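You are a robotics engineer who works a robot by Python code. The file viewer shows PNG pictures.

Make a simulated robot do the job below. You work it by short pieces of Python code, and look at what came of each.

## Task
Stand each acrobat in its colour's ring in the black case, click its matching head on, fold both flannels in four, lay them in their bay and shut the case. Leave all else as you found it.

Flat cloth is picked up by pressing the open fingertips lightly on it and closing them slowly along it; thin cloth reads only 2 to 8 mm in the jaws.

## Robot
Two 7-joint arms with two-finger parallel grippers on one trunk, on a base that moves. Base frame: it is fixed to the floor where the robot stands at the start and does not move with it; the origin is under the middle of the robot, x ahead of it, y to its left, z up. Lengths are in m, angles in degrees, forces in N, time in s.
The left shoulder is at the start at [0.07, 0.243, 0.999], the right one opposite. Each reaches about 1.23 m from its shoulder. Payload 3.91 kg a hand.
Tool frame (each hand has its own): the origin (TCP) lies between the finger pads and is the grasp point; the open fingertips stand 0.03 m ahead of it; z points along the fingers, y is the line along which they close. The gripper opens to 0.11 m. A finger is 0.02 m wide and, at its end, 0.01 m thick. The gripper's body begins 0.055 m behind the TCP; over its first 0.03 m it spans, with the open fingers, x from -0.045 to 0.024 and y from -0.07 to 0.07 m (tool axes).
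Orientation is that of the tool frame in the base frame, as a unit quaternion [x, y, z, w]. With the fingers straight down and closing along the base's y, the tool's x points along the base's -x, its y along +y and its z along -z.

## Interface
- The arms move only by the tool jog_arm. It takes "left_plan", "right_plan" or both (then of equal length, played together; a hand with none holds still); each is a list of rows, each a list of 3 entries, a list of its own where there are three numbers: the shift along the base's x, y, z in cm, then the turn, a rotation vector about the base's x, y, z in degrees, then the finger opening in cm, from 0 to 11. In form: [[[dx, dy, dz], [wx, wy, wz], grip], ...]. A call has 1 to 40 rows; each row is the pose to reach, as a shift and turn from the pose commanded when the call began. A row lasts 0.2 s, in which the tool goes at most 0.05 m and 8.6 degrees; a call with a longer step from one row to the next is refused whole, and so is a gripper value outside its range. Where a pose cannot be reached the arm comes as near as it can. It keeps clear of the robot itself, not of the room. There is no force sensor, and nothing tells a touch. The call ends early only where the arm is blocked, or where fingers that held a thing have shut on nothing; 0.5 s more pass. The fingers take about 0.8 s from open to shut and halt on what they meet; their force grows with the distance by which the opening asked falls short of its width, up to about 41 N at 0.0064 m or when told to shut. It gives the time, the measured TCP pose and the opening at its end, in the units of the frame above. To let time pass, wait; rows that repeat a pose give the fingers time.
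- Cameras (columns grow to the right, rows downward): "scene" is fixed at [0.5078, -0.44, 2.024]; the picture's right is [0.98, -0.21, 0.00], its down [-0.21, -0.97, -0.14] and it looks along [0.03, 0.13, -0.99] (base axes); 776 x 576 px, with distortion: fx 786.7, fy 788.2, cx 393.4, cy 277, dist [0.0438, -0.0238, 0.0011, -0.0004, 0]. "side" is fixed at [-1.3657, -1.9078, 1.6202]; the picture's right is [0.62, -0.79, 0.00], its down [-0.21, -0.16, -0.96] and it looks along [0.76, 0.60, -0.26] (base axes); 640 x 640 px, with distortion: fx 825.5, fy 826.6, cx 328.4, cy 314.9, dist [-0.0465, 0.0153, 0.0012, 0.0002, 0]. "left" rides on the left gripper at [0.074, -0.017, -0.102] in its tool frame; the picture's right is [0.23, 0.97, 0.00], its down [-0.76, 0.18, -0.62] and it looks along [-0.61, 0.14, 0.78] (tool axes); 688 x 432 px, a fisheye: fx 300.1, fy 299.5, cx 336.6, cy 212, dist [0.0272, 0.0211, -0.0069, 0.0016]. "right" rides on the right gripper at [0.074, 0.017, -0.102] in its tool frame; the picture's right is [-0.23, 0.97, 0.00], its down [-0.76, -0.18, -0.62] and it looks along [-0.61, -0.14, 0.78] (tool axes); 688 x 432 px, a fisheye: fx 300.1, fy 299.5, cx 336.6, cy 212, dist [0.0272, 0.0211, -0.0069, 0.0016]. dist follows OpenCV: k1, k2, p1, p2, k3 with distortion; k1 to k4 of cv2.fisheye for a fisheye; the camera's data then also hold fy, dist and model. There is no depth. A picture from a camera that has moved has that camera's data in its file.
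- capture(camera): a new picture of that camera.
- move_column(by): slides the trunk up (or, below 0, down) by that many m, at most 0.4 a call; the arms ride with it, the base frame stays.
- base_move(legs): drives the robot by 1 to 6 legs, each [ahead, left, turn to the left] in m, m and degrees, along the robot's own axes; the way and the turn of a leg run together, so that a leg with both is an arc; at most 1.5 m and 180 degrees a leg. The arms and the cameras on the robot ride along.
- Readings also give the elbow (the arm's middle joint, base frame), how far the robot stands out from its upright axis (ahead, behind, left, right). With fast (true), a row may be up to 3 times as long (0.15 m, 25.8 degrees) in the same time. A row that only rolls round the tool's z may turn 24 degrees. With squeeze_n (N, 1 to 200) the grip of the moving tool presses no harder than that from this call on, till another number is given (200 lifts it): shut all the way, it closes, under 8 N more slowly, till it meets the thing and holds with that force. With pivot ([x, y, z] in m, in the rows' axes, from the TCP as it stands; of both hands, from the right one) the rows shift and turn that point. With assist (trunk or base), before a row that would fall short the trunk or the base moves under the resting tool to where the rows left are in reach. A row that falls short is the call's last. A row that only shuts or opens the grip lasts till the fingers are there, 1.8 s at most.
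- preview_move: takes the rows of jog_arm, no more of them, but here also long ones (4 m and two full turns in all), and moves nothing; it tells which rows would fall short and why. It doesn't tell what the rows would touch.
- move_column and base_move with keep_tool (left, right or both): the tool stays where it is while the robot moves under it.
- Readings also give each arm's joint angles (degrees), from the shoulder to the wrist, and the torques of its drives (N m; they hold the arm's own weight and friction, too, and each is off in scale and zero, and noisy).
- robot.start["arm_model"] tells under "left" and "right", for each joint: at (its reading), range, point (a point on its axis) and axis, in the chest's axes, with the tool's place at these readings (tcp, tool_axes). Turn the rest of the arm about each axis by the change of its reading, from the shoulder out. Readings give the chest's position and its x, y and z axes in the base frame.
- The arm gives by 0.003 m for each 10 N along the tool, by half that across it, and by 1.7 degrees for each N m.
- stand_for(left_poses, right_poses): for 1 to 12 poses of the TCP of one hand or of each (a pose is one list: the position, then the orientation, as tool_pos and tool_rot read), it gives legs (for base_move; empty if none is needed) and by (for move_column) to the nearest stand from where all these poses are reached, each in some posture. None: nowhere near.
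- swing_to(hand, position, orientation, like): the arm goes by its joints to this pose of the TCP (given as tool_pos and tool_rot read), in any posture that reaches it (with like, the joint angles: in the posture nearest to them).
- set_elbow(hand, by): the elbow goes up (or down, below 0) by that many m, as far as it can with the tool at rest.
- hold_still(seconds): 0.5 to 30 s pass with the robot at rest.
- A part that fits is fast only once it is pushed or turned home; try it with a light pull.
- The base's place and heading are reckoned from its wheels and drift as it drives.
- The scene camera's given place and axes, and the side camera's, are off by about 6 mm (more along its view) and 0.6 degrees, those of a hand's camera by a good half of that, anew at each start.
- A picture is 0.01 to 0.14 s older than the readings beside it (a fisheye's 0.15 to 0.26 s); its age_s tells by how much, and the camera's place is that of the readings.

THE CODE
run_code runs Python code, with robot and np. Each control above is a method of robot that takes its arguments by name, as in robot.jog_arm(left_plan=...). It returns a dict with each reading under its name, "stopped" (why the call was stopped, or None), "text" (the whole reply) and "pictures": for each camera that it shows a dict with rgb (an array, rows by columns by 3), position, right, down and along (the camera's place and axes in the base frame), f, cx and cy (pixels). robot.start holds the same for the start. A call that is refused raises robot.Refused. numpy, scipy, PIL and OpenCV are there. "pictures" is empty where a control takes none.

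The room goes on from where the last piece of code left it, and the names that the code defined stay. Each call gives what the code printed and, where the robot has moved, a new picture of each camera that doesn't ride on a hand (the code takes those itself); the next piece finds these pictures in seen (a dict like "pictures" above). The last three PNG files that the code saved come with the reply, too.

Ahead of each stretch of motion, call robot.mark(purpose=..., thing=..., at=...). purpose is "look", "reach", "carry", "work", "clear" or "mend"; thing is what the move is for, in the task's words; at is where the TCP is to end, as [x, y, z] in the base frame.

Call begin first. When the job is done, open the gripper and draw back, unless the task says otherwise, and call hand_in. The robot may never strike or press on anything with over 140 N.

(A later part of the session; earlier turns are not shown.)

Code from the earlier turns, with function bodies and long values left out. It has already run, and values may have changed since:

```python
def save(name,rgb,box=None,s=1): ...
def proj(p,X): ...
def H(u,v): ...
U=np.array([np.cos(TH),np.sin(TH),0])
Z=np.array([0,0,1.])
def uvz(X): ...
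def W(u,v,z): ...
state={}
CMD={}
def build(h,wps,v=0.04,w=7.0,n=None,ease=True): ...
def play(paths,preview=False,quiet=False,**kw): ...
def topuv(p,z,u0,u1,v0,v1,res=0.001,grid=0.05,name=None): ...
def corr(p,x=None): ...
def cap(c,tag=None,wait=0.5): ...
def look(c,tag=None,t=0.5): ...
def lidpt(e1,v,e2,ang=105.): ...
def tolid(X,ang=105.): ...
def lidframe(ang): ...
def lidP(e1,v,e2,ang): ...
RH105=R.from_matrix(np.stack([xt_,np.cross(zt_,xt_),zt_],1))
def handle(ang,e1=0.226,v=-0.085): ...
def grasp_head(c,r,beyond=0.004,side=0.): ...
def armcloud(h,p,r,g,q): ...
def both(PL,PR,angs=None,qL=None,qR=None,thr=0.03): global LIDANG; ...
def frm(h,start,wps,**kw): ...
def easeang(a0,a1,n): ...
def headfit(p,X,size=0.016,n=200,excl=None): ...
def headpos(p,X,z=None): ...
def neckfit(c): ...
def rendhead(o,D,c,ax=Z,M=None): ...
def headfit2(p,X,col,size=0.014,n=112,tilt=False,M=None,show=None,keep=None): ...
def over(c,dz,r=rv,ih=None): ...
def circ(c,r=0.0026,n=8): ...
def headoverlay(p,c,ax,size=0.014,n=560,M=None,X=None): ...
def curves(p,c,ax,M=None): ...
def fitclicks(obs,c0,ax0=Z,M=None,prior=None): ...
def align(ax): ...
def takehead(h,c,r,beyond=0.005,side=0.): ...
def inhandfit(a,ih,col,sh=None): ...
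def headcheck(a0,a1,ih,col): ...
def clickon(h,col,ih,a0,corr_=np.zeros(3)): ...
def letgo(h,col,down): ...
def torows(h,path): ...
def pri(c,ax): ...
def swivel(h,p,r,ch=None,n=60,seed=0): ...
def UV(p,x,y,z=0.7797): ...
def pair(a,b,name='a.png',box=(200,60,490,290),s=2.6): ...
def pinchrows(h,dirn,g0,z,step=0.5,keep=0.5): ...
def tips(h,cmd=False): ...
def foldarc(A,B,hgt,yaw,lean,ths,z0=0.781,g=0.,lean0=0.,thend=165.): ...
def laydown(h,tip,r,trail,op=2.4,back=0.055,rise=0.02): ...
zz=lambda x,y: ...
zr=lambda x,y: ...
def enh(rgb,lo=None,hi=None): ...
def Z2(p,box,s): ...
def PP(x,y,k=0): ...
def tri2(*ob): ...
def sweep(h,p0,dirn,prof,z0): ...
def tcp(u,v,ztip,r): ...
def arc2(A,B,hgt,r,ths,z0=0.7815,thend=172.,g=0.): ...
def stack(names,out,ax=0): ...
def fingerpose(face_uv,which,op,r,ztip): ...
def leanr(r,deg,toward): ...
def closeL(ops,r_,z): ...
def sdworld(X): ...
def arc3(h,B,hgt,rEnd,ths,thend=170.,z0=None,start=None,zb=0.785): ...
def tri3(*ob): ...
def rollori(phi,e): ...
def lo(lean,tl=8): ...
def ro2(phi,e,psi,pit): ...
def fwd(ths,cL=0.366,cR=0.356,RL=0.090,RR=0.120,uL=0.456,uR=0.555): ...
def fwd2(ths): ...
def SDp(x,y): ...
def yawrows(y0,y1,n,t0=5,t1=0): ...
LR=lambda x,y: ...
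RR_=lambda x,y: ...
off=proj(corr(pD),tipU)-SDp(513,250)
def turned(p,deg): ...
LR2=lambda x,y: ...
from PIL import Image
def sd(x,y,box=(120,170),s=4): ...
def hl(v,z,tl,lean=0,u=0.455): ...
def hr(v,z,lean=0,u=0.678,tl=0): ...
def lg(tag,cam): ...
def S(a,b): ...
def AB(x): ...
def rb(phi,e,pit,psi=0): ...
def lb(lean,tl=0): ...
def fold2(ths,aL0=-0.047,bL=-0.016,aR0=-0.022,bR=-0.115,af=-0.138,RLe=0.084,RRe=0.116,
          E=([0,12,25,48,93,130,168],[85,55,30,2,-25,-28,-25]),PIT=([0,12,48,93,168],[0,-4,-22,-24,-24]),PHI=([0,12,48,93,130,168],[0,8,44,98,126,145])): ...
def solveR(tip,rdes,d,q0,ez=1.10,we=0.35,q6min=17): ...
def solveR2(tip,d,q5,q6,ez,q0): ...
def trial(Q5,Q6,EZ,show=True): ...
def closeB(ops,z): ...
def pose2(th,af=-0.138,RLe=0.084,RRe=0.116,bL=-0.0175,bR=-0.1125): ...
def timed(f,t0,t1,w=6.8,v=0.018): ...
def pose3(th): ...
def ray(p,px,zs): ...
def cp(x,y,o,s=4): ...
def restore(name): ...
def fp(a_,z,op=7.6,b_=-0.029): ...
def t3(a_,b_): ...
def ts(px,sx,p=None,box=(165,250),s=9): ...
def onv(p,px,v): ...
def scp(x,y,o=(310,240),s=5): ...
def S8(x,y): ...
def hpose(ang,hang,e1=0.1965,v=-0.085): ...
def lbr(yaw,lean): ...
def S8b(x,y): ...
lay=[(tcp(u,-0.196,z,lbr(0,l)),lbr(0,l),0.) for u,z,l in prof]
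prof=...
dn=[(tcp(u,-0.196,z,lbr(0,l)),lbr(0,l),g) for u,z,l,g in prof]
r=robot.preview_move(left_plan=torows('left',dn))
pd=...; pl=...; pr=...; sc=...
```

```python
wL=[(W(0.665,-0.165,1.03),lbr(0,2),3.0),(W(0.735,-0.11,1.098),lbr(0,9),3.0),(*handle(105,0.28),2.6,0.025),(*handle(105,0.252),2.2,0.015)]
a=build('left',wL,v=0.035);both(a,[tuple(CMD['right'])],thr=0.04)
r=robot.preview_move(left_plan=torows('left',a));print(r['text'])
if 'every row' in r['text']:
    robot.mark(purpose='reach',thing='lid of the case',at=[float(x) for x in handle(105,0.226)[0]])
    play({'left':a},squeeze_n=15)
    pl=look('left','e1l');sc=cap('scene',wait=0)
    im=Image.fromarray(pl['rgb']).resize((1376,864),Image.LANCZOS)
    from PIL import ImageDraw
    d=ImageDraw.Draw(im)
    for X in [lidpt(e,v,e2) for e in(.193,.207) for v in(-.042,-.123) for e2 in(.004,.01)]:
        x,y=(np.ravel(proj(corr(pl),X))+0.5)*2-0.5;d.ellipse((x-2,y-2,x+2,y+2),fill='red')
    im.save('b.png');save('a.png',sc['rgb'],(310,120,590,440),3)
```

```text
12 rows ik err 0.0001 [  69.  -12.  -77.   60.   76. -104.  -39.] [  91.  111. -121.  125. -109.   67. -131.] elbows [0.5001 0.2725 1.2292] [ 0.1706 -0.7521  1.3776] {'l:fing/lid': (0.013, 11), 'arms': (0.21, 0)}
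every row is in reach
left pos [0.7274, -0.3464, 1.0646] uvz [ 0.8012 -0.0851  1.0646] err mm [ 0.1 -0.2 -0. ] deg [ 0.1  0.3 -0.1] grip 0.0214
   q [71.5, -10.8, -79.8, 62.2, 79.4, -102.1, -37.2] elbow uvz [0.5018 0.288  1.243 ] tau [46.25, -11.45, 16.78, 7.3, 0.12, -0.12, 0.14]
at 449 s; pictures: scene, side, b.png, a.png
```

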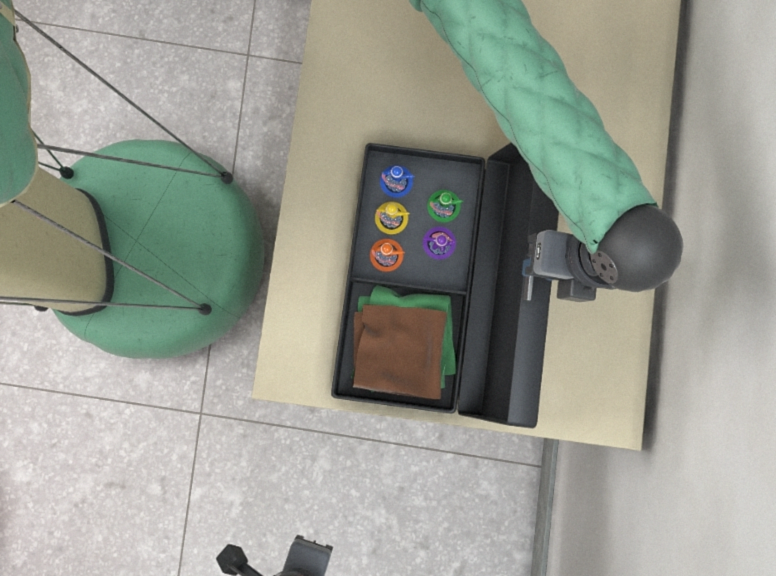

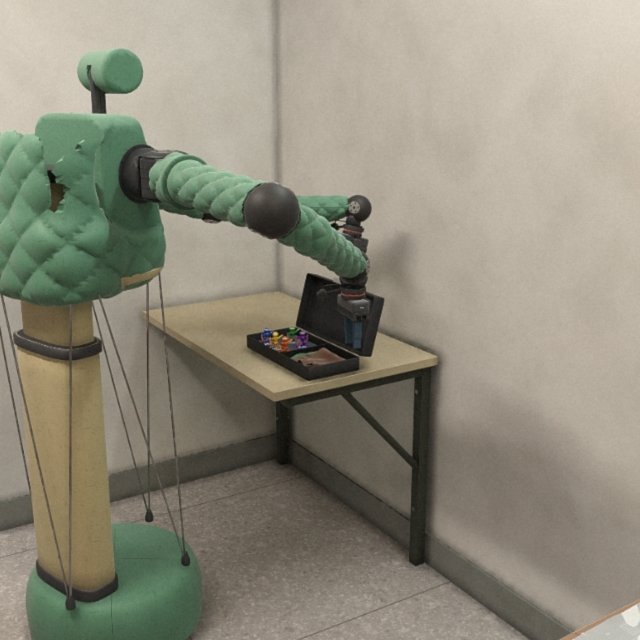

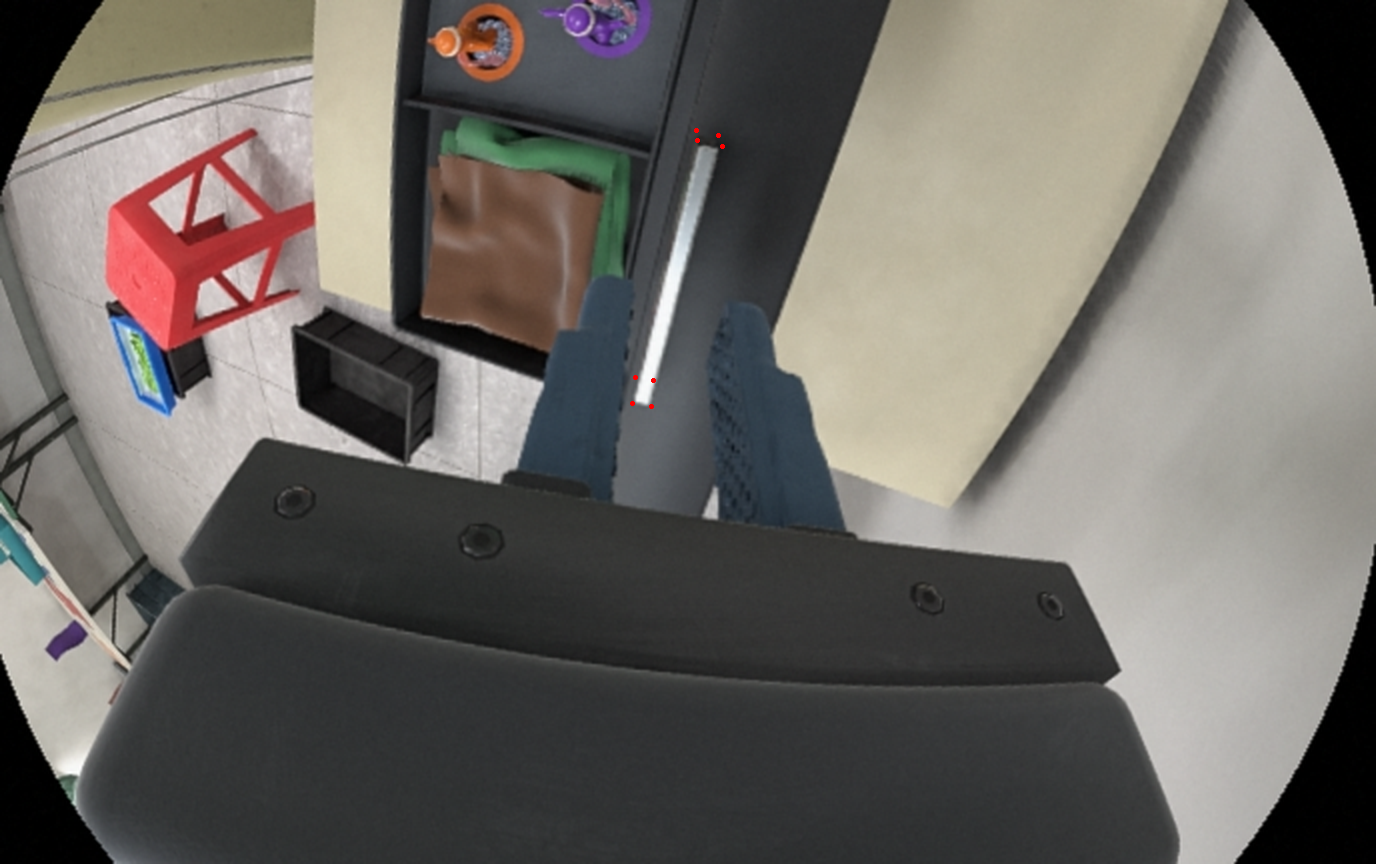

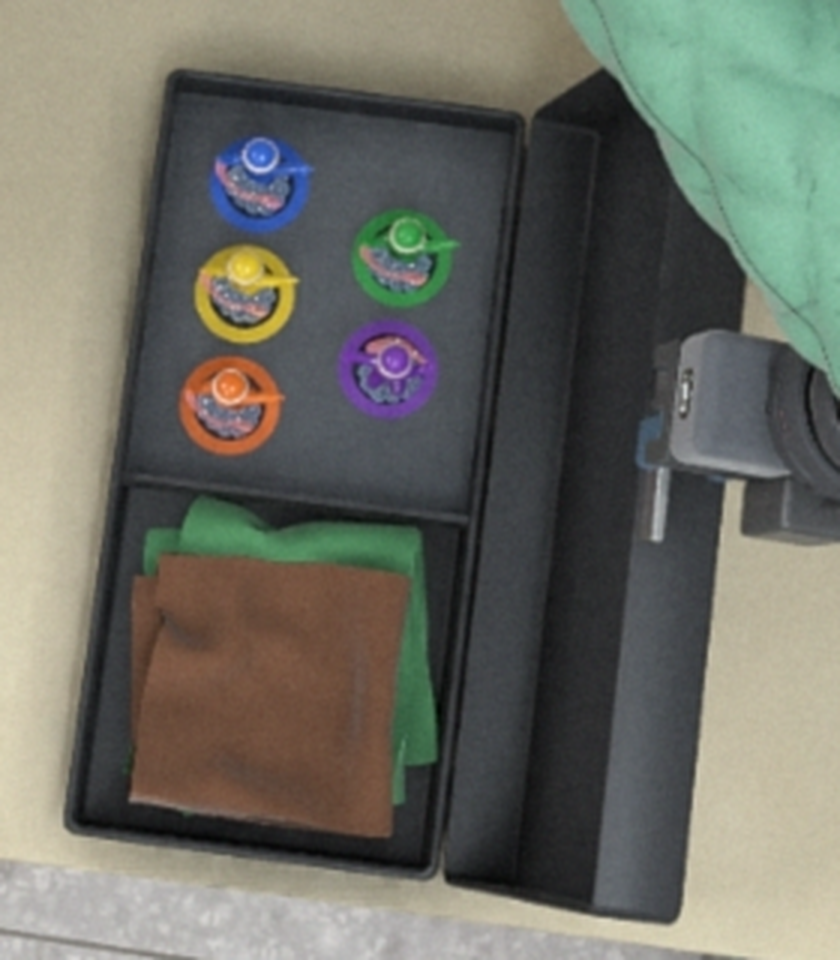

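```python
print(np.round(uvz(lidP(0.193,-0.085,0,0)),4),np.round(uvz(lidP(0.207,-0.085,0.004,0)),4))
def lidpose(ang):
    dl=np.interp(ang,[-2,0,30,50],[13,12,3,0]);op=np.interp(ang,[22,54],[7.5,0.8]);e1=np.interp(ang,[20,60],[0.198,0.196])
    r=lidframe(ang+dl)*RH105;n=r.apply([0,1,0]);e2d=lidP(0,0,1,ang)-lidP(0,0,0,ang);n=n if n@e2d>0 else -n
    P=lidP(e1,-0.085,0.003-(0.207-e1)*np.tan(np.radians(dl)),ang)
    return (P-r.apply([0,0,0.03])+n*op/200,r,float(op))
print(np.round(lidpose(105)[0]-handle(105,0.226)[0],4))
steps=np.r_[1.2,2.8,[4.2]*19,3.8,3.4,3.0,2.6,2.2,1.8,1.5,1.2,1.0,0.8,0.7,0.6];angs=105-np.cumsum(steps)*106.4/steps.sum()
g0=build('left',[(handle(105,0.226)[0],handle(105)[1],2.0)],v=0.012);g0+=[(g0[-1][0],g0[-1][1],0.8)]
arcL=[lidpose(x) for x in angs];print(len(g0),len(arcL),np.round(angs[-8:],1))
q1,q2=both(g0,[tuple(CMD['right'])],thr=0.02)
for k in range(0,len(arcL),7): q1,q2=both(arcL[k:k+7],[tuple(CMD['right'])],angs=list(np.maximum(angs[k:k+7],0)),qL=q1,qR=q2,thr=0.03)
p_,r_,g_=arcL[-1];print('end TCP',uvz(p_),'lower tip',uvz(fingerpose((0,0),-Z,0,r_,0)*0+p_+r_.apply([0,0,0.03])-np.sign(r_.apply([0,1,0])[2])*r_.apply([0,1,0])*g_/200))
r=robot.preview_move(left_plan=torows('left',g0+arcL));print(r['text'])
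```

```text
[ 0.539  -0.085   0.8217] [ 0.525  -0.085   0.8257]
[0. 0. 0.]
5 33 [ 6.2  4.4  2.9  1.7  0.7 -0.1 -0.8 -1.4]
5 rows ik err 0.0001 [  70.  -11.  -81.   61.   78. -100.  -38.] [  91.  111. -121.  125. -109.   67. -131.] elbows [0.5011 0.2802 1.2287] [ 0.1701 -0.7515  1.3775] {'l:fing/lid': (-0.003, 4), 'arms': (0.328, 0)}
7 rows ik err 0.0001 [ 69.  -0. -87.  93.  60. -91. -18.] [  91.  111. -121.  125. -109.   67. -131.] elbows [0.4789 0.3797 1.2128] [ 0.1701 -0.7515  1.3775] {'l:fing/lid': (-0.003, 6), 'arms': (0.32, 6)}
7 rows ik err 0.0001 [  67.    4. -101.  113.   25.  -90.    3.] [  91.  111. -121.  125. -109.   67. -131.] elbows [0.4555 0.4142 1.1836] [ 0.1701 -0.7515  1.3775] {'l:fing/lid': (-0.003, 6), 'arms': (0.303, 6)}
7 rows ik err 0.0001 [  63.    3. -116.  114.   -8.  -96.   15.] [  91.  111. -121.  125. -109.   67. -131.] elbows [0.4398 0.3971 1.1424] [ 0.1701 -0.7515  1.3775] {'l:fing/lid': (-0.003, 0), 'arms': (0.297, 1)}
7 rows ik err 0.0002 [  59.    0. -125.  107.  -24.  -99.   22.] [  91.  111. -121.  125. -109.   67. -131.] elbows [0.424  0.3717 1.1051] [ 0.1701 -0.7515  1.3775] {'l:fing/lid': (-0.001, 0), 'l:fing/case': (0.007, 6), 'l:fing/figs': (0.023, 2), 'arms': (0.312, 0)}
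5 rows ik err 0.0001 [  58.   -0. -127.  105.  -28. -100.   23.] [  91.  111. -121.  125. -109.   67. -131.] elbows [0.42   0.3647 1.0965] [ 0.1701 -0.7515  1.3775] {'l:fing/lid': (-0.0, 2), 'l:fing/case': (0.005, 4), 'l:fing/table': (0.029, 4), 'l:fing/figs': (0.026, 4), 'arms': (0.329, 0)}
end TCP [ 0.512  -0.085   0.8605] lower tip [ 0.5341 -0.085   0.8179]
every row is in reach
at 449 s; pictures: scene, side
```

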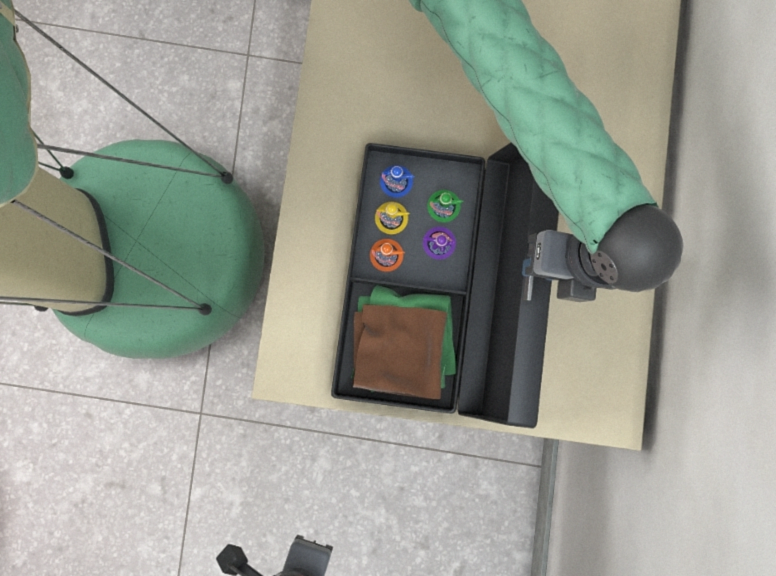

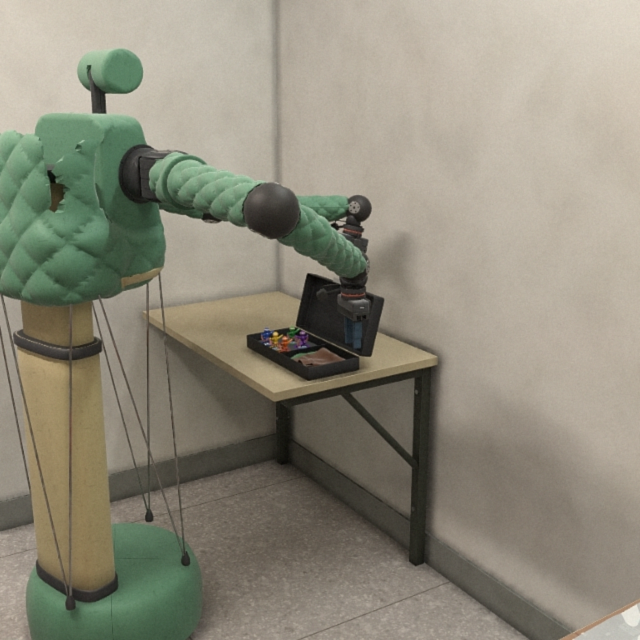

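```python
play({'left':g0})
assert 0.004<state['left_grip_width']<0.0105
robot.mark(purpose='work',thing='lid of the case',at=[float(x) for x in arcL[-1][0]])
r=play({'left':arcL});LIDANG=0
pl=look('left','e2l');pr=cap('right','e2r',wait=0);pd=cap('side',wait=0)
save('b.png',pl['rgb'],None,2);save('a.png',pd['rgb'],(220,290,390,400),7);save('c.png',pr['rgb'],(440,0,688,300),4)
```

```text
left pos [0.7214, -0.3439, 1.0398] uvz [ 0.7947 -0.0848  1.0398] err mm [0.5 0.1 0.3] deg [ 0.2 -0.  -0.2] grip 0.009
   q [69.9, -10.5, -80.6, 62.7, 78.1, -101.0, -37.1] elbow uvz [0.497  0.2895 1.228 ] tau [45.92, -12.72, 16.81, 7.16, 0.23, -0.41, 0.08]
left pos [0.4545, -0.2501, 0.8612] uvz [ 0.5118 -0.0849  0.8612] err mm [-0.2  0.1  0.7] deg [0.3 0.1 0.1] grip 0.0754
   q [52.8, 3.0, -121.5, 105.5, -32.9, -97.2, 17.4] elbow uvz [0.3828 0.3882 1.061 ] tau [27.58, -11.2, 14.21, 11.24, -1.17, -0.3, 0.07]
at 459 s; pictures: scene, side, b.png, a.png, c.png
```

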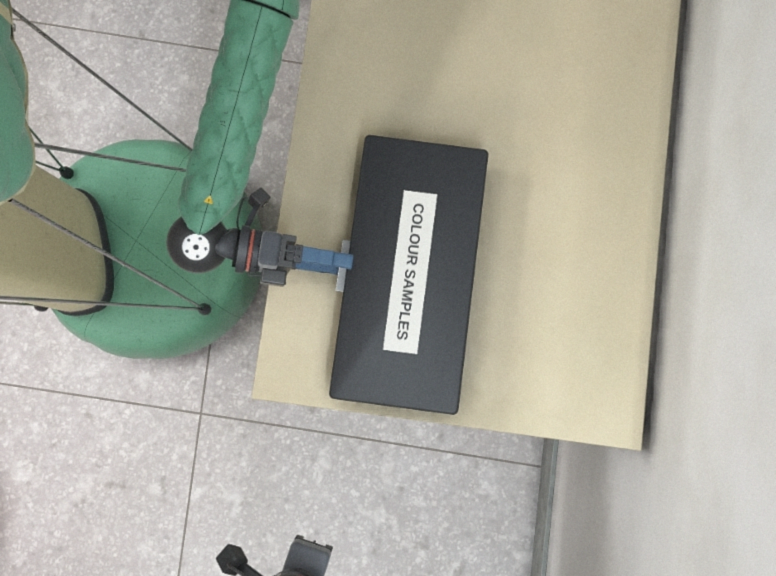

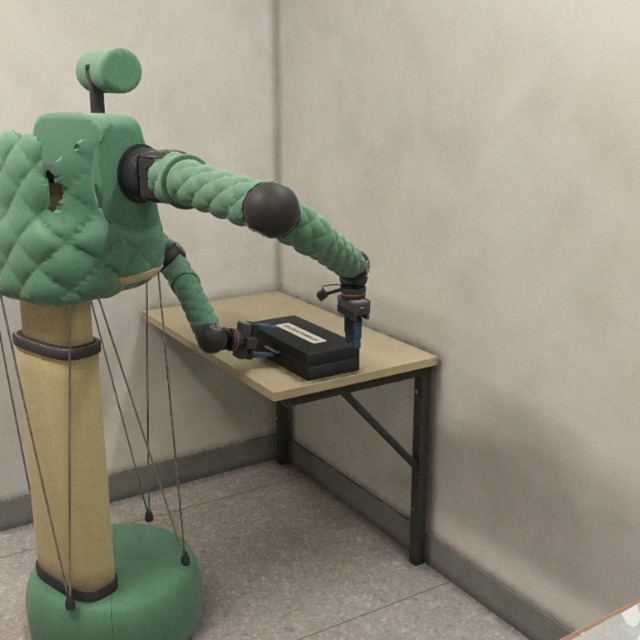

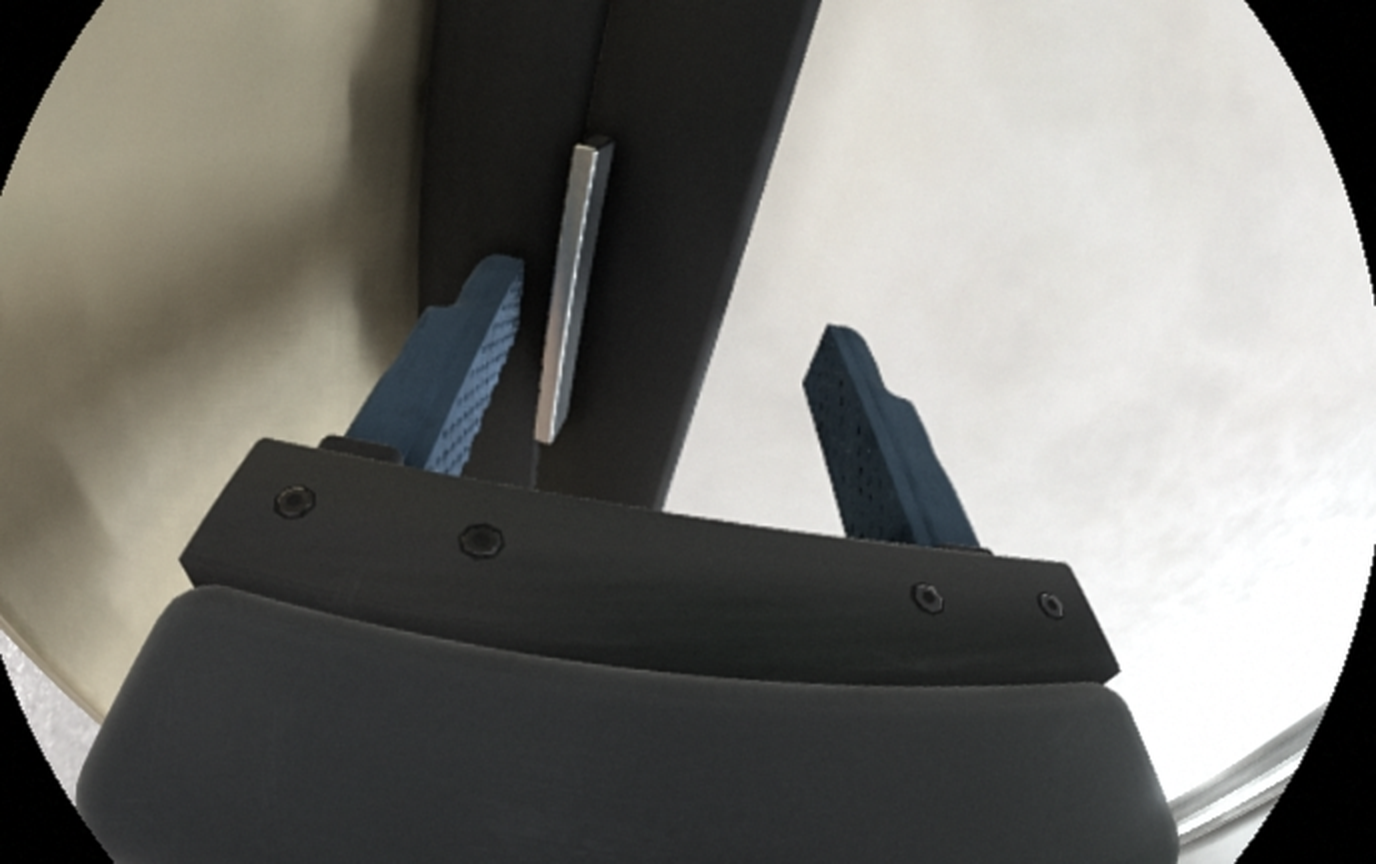

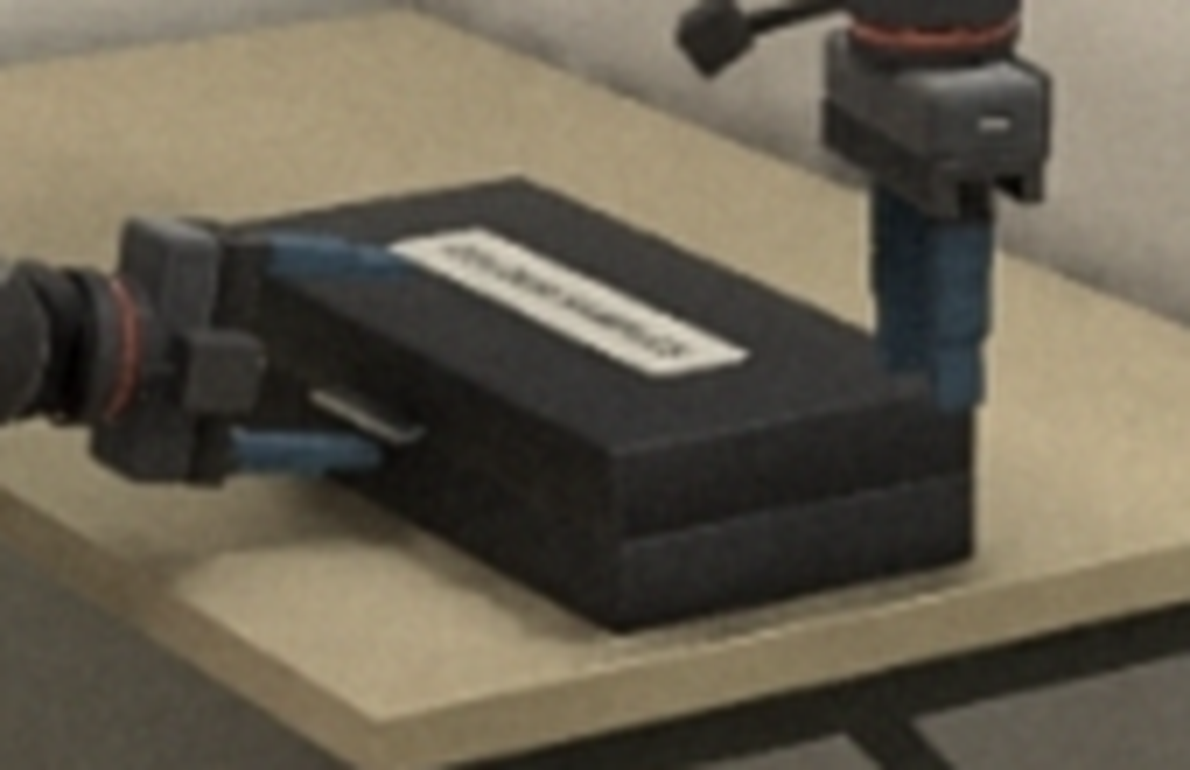

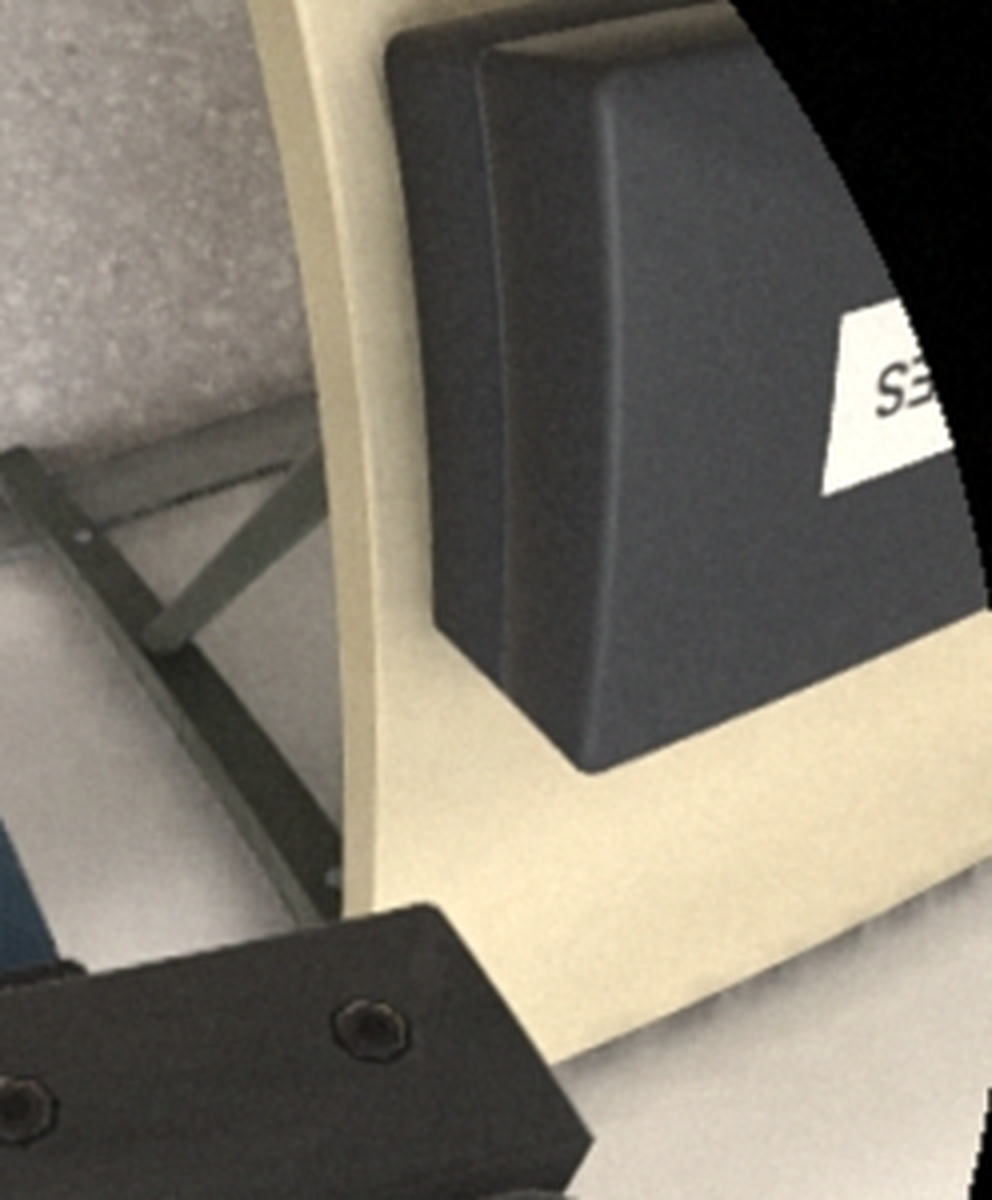

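```python
p0,r0,g0_=CMD['left'];rE=lidframe(40)*RH105
wL=[(p0-0.04*U+0.002*Z,r0,8.0,0.015),(W(0.445,-0.04,0.915),lidframe(24)*RH105,8.0,0.03),(W(0.43,0.05,0.975),rE,8.0,0.03)]
a=build('left',wL,v=0.03);both(a,[tuple(CMD['right'])],thr=0.03)
r=robot.preview_move(left_plan=torows('left',a));print(r['text'])
if 'every row' in r['text']:
    robot.mark(purpose='clear',thing='lid of the case',at=[float(x) for x in a[-1][0]])
    play({'left':a},squeeze_n=200)
    pl=look('left','e3l');pd=cap('side',wait=0);sc=cap('scene',wait=0)
    save('b.png',pl['rgb'],None,2);save('a.png',pd['rgb'],(220,290,390,400),7)
    st=robot.start['pictures']
    Image.fromarray(np.hstack([st['side']['rgb'],pd['rgb']])).save('c.png')
    print(state['left_grip_width'],state['right_grip_width'])
```

```text
10 rows ik err 0.0002 [  59.   21. -111.  135.   -3.  -97.    7.] [  91.  110. -121.  125. -108.   67. -132.] elbows [0.3433 0.5463 1.1268] [ 0.1704 -0.7506  1.3789] {'l:fing/lid': (0.006, 0), 'l:fing/case': (0.014, 0), 'l:fing/table': (0.028, 1), 'arms': (0.298, 8)}
every row is in reach
left pos [0.4221, -0.0956, 0.9759] uvz [0.4299 0.05   0.9759] err mm [-0.1  0.1  0.9] deg [ 0.   0.1 -0.1] grip 0.0794
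   q [55.5, 22.0, -108.4, 135.2, -4.5, -97.8, 3.2] elbow uvz [0.3222 0.5513 1.103 ] tau [27.23, -3.27, 13.0, 12.38, -1.0, -0.2, 0.07]
0.0794 0.0403
at 462 s; pictures: scene, side, b.png, a.png, c.png
```

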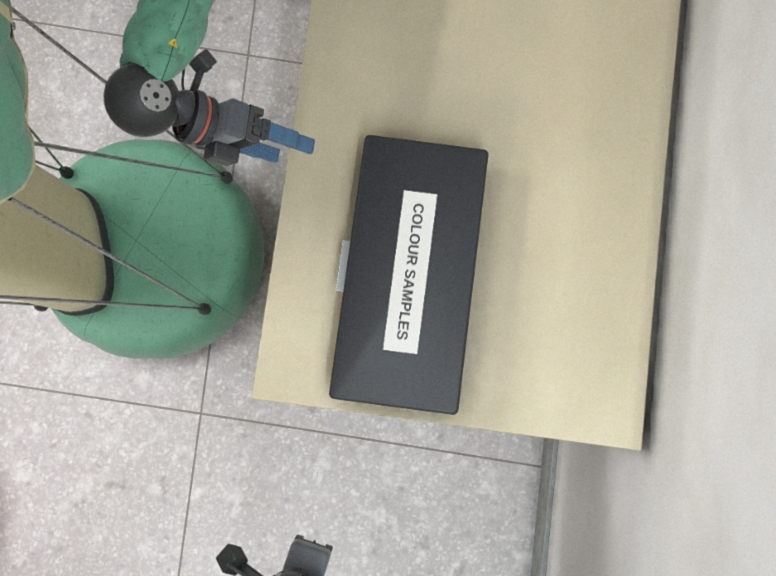

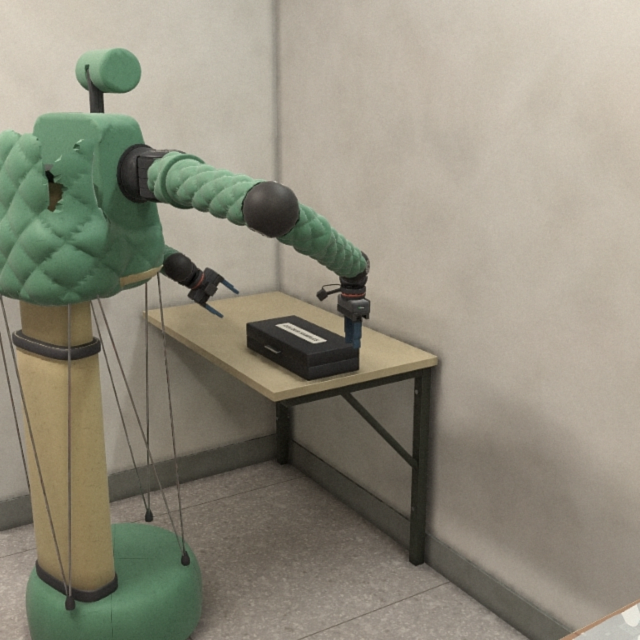

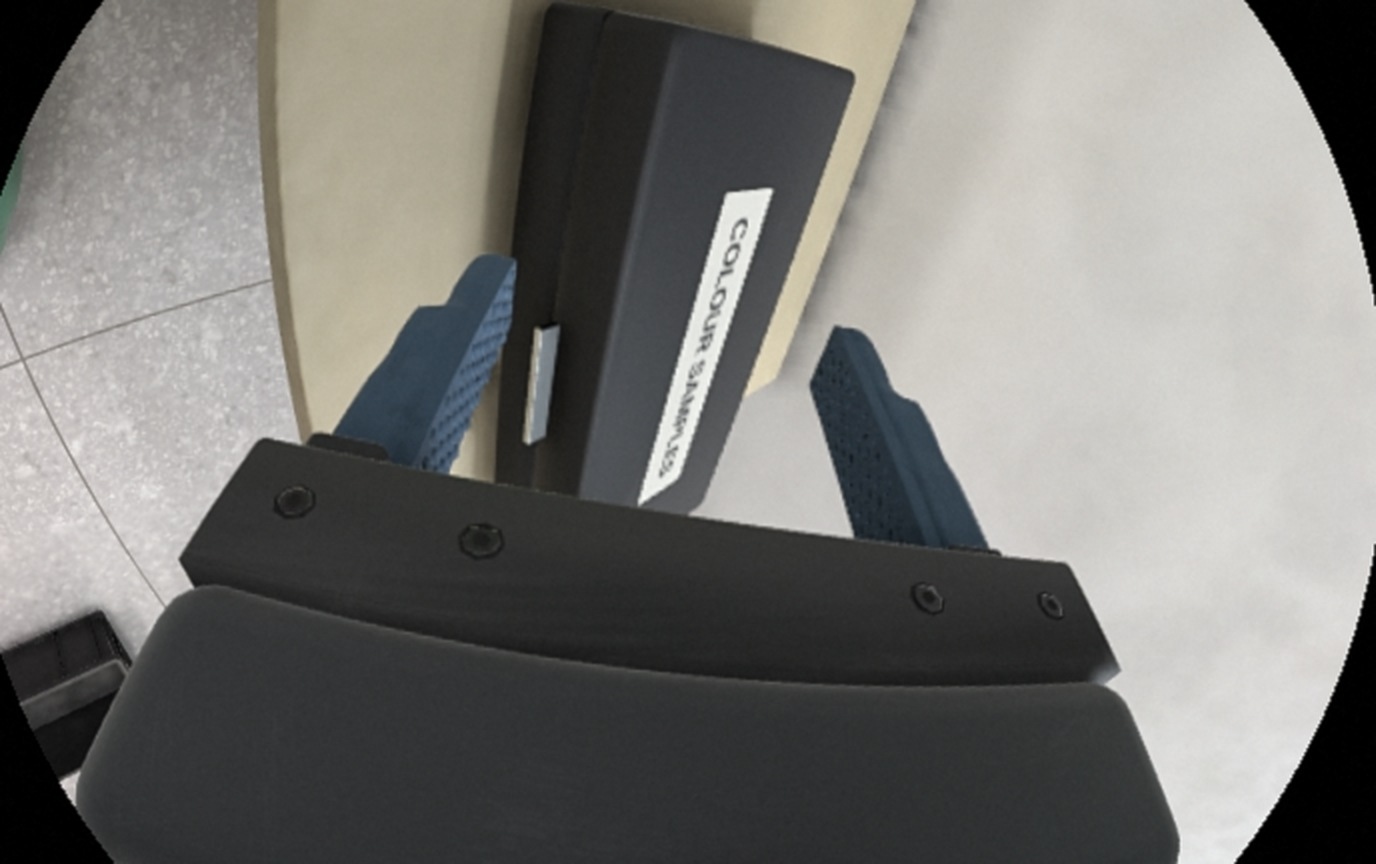

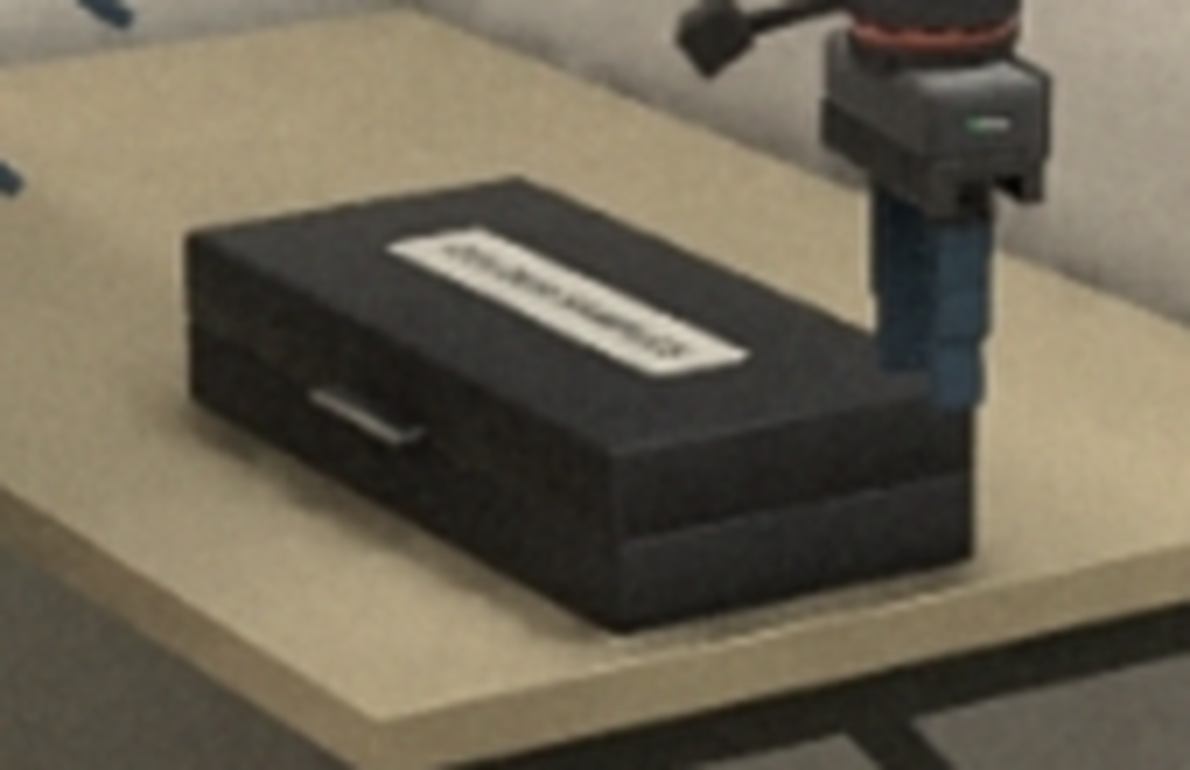

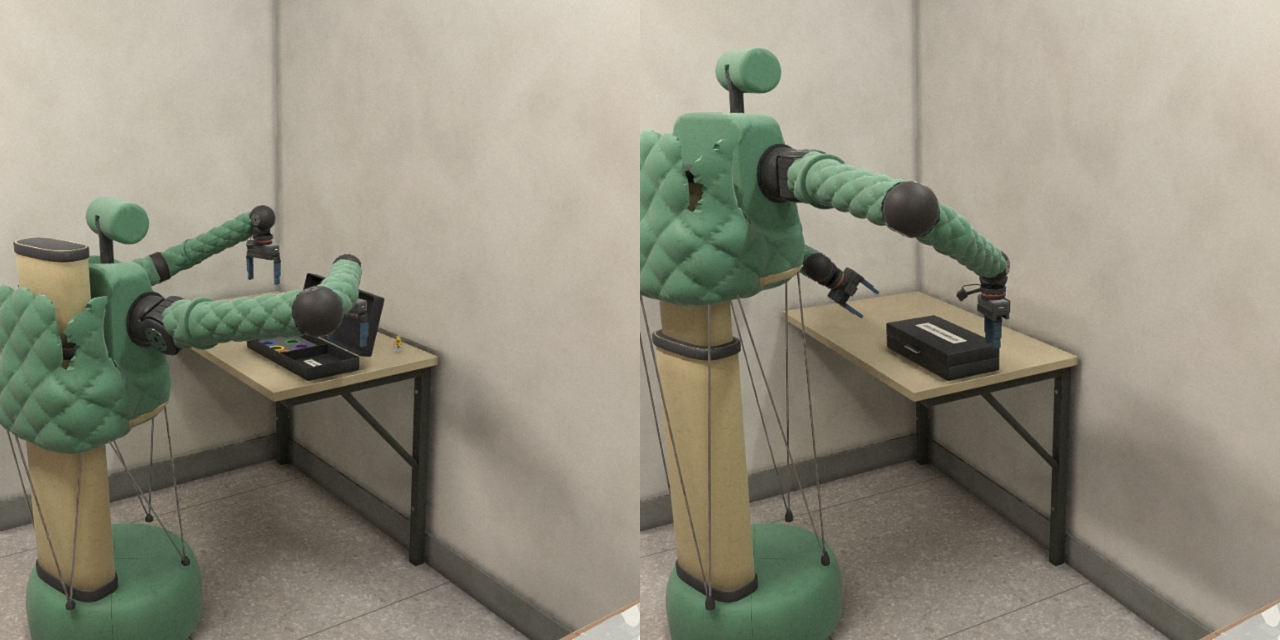

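```python
from PIL import Image
for cam in ["scene","side"]:
    r = robot.capture(camera=cam)
    Image.fromarray(r["pictures"][cam]["rgb"]).save(f"final_{cam}.png")
print(r["text"][:1500])
```

```text
taken
at 462 s; pictures: final_scene.png, final_side.png
```

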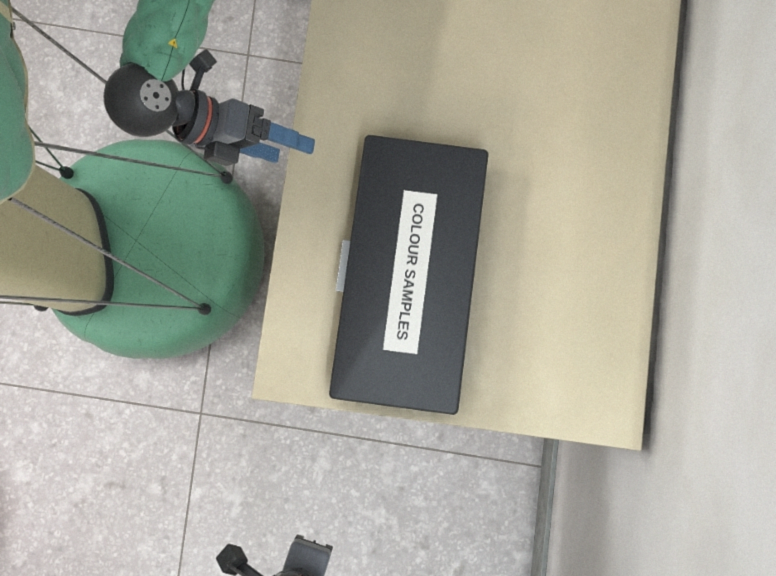

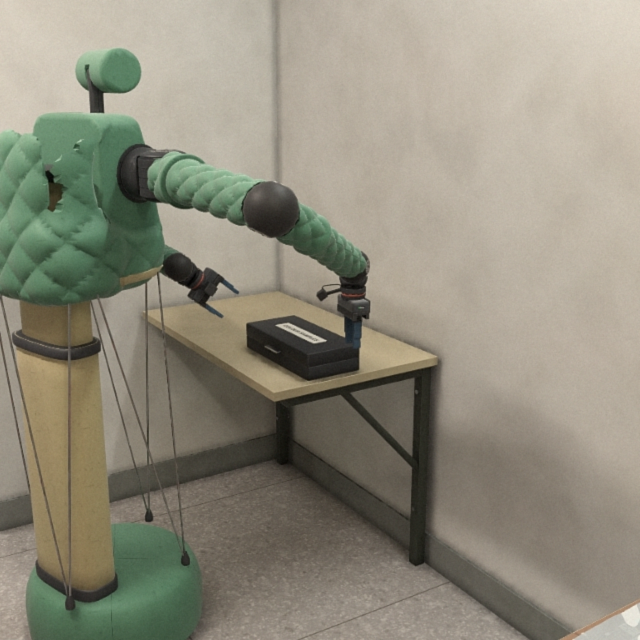

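Request:
hand_in()

```text
Handed in.
```

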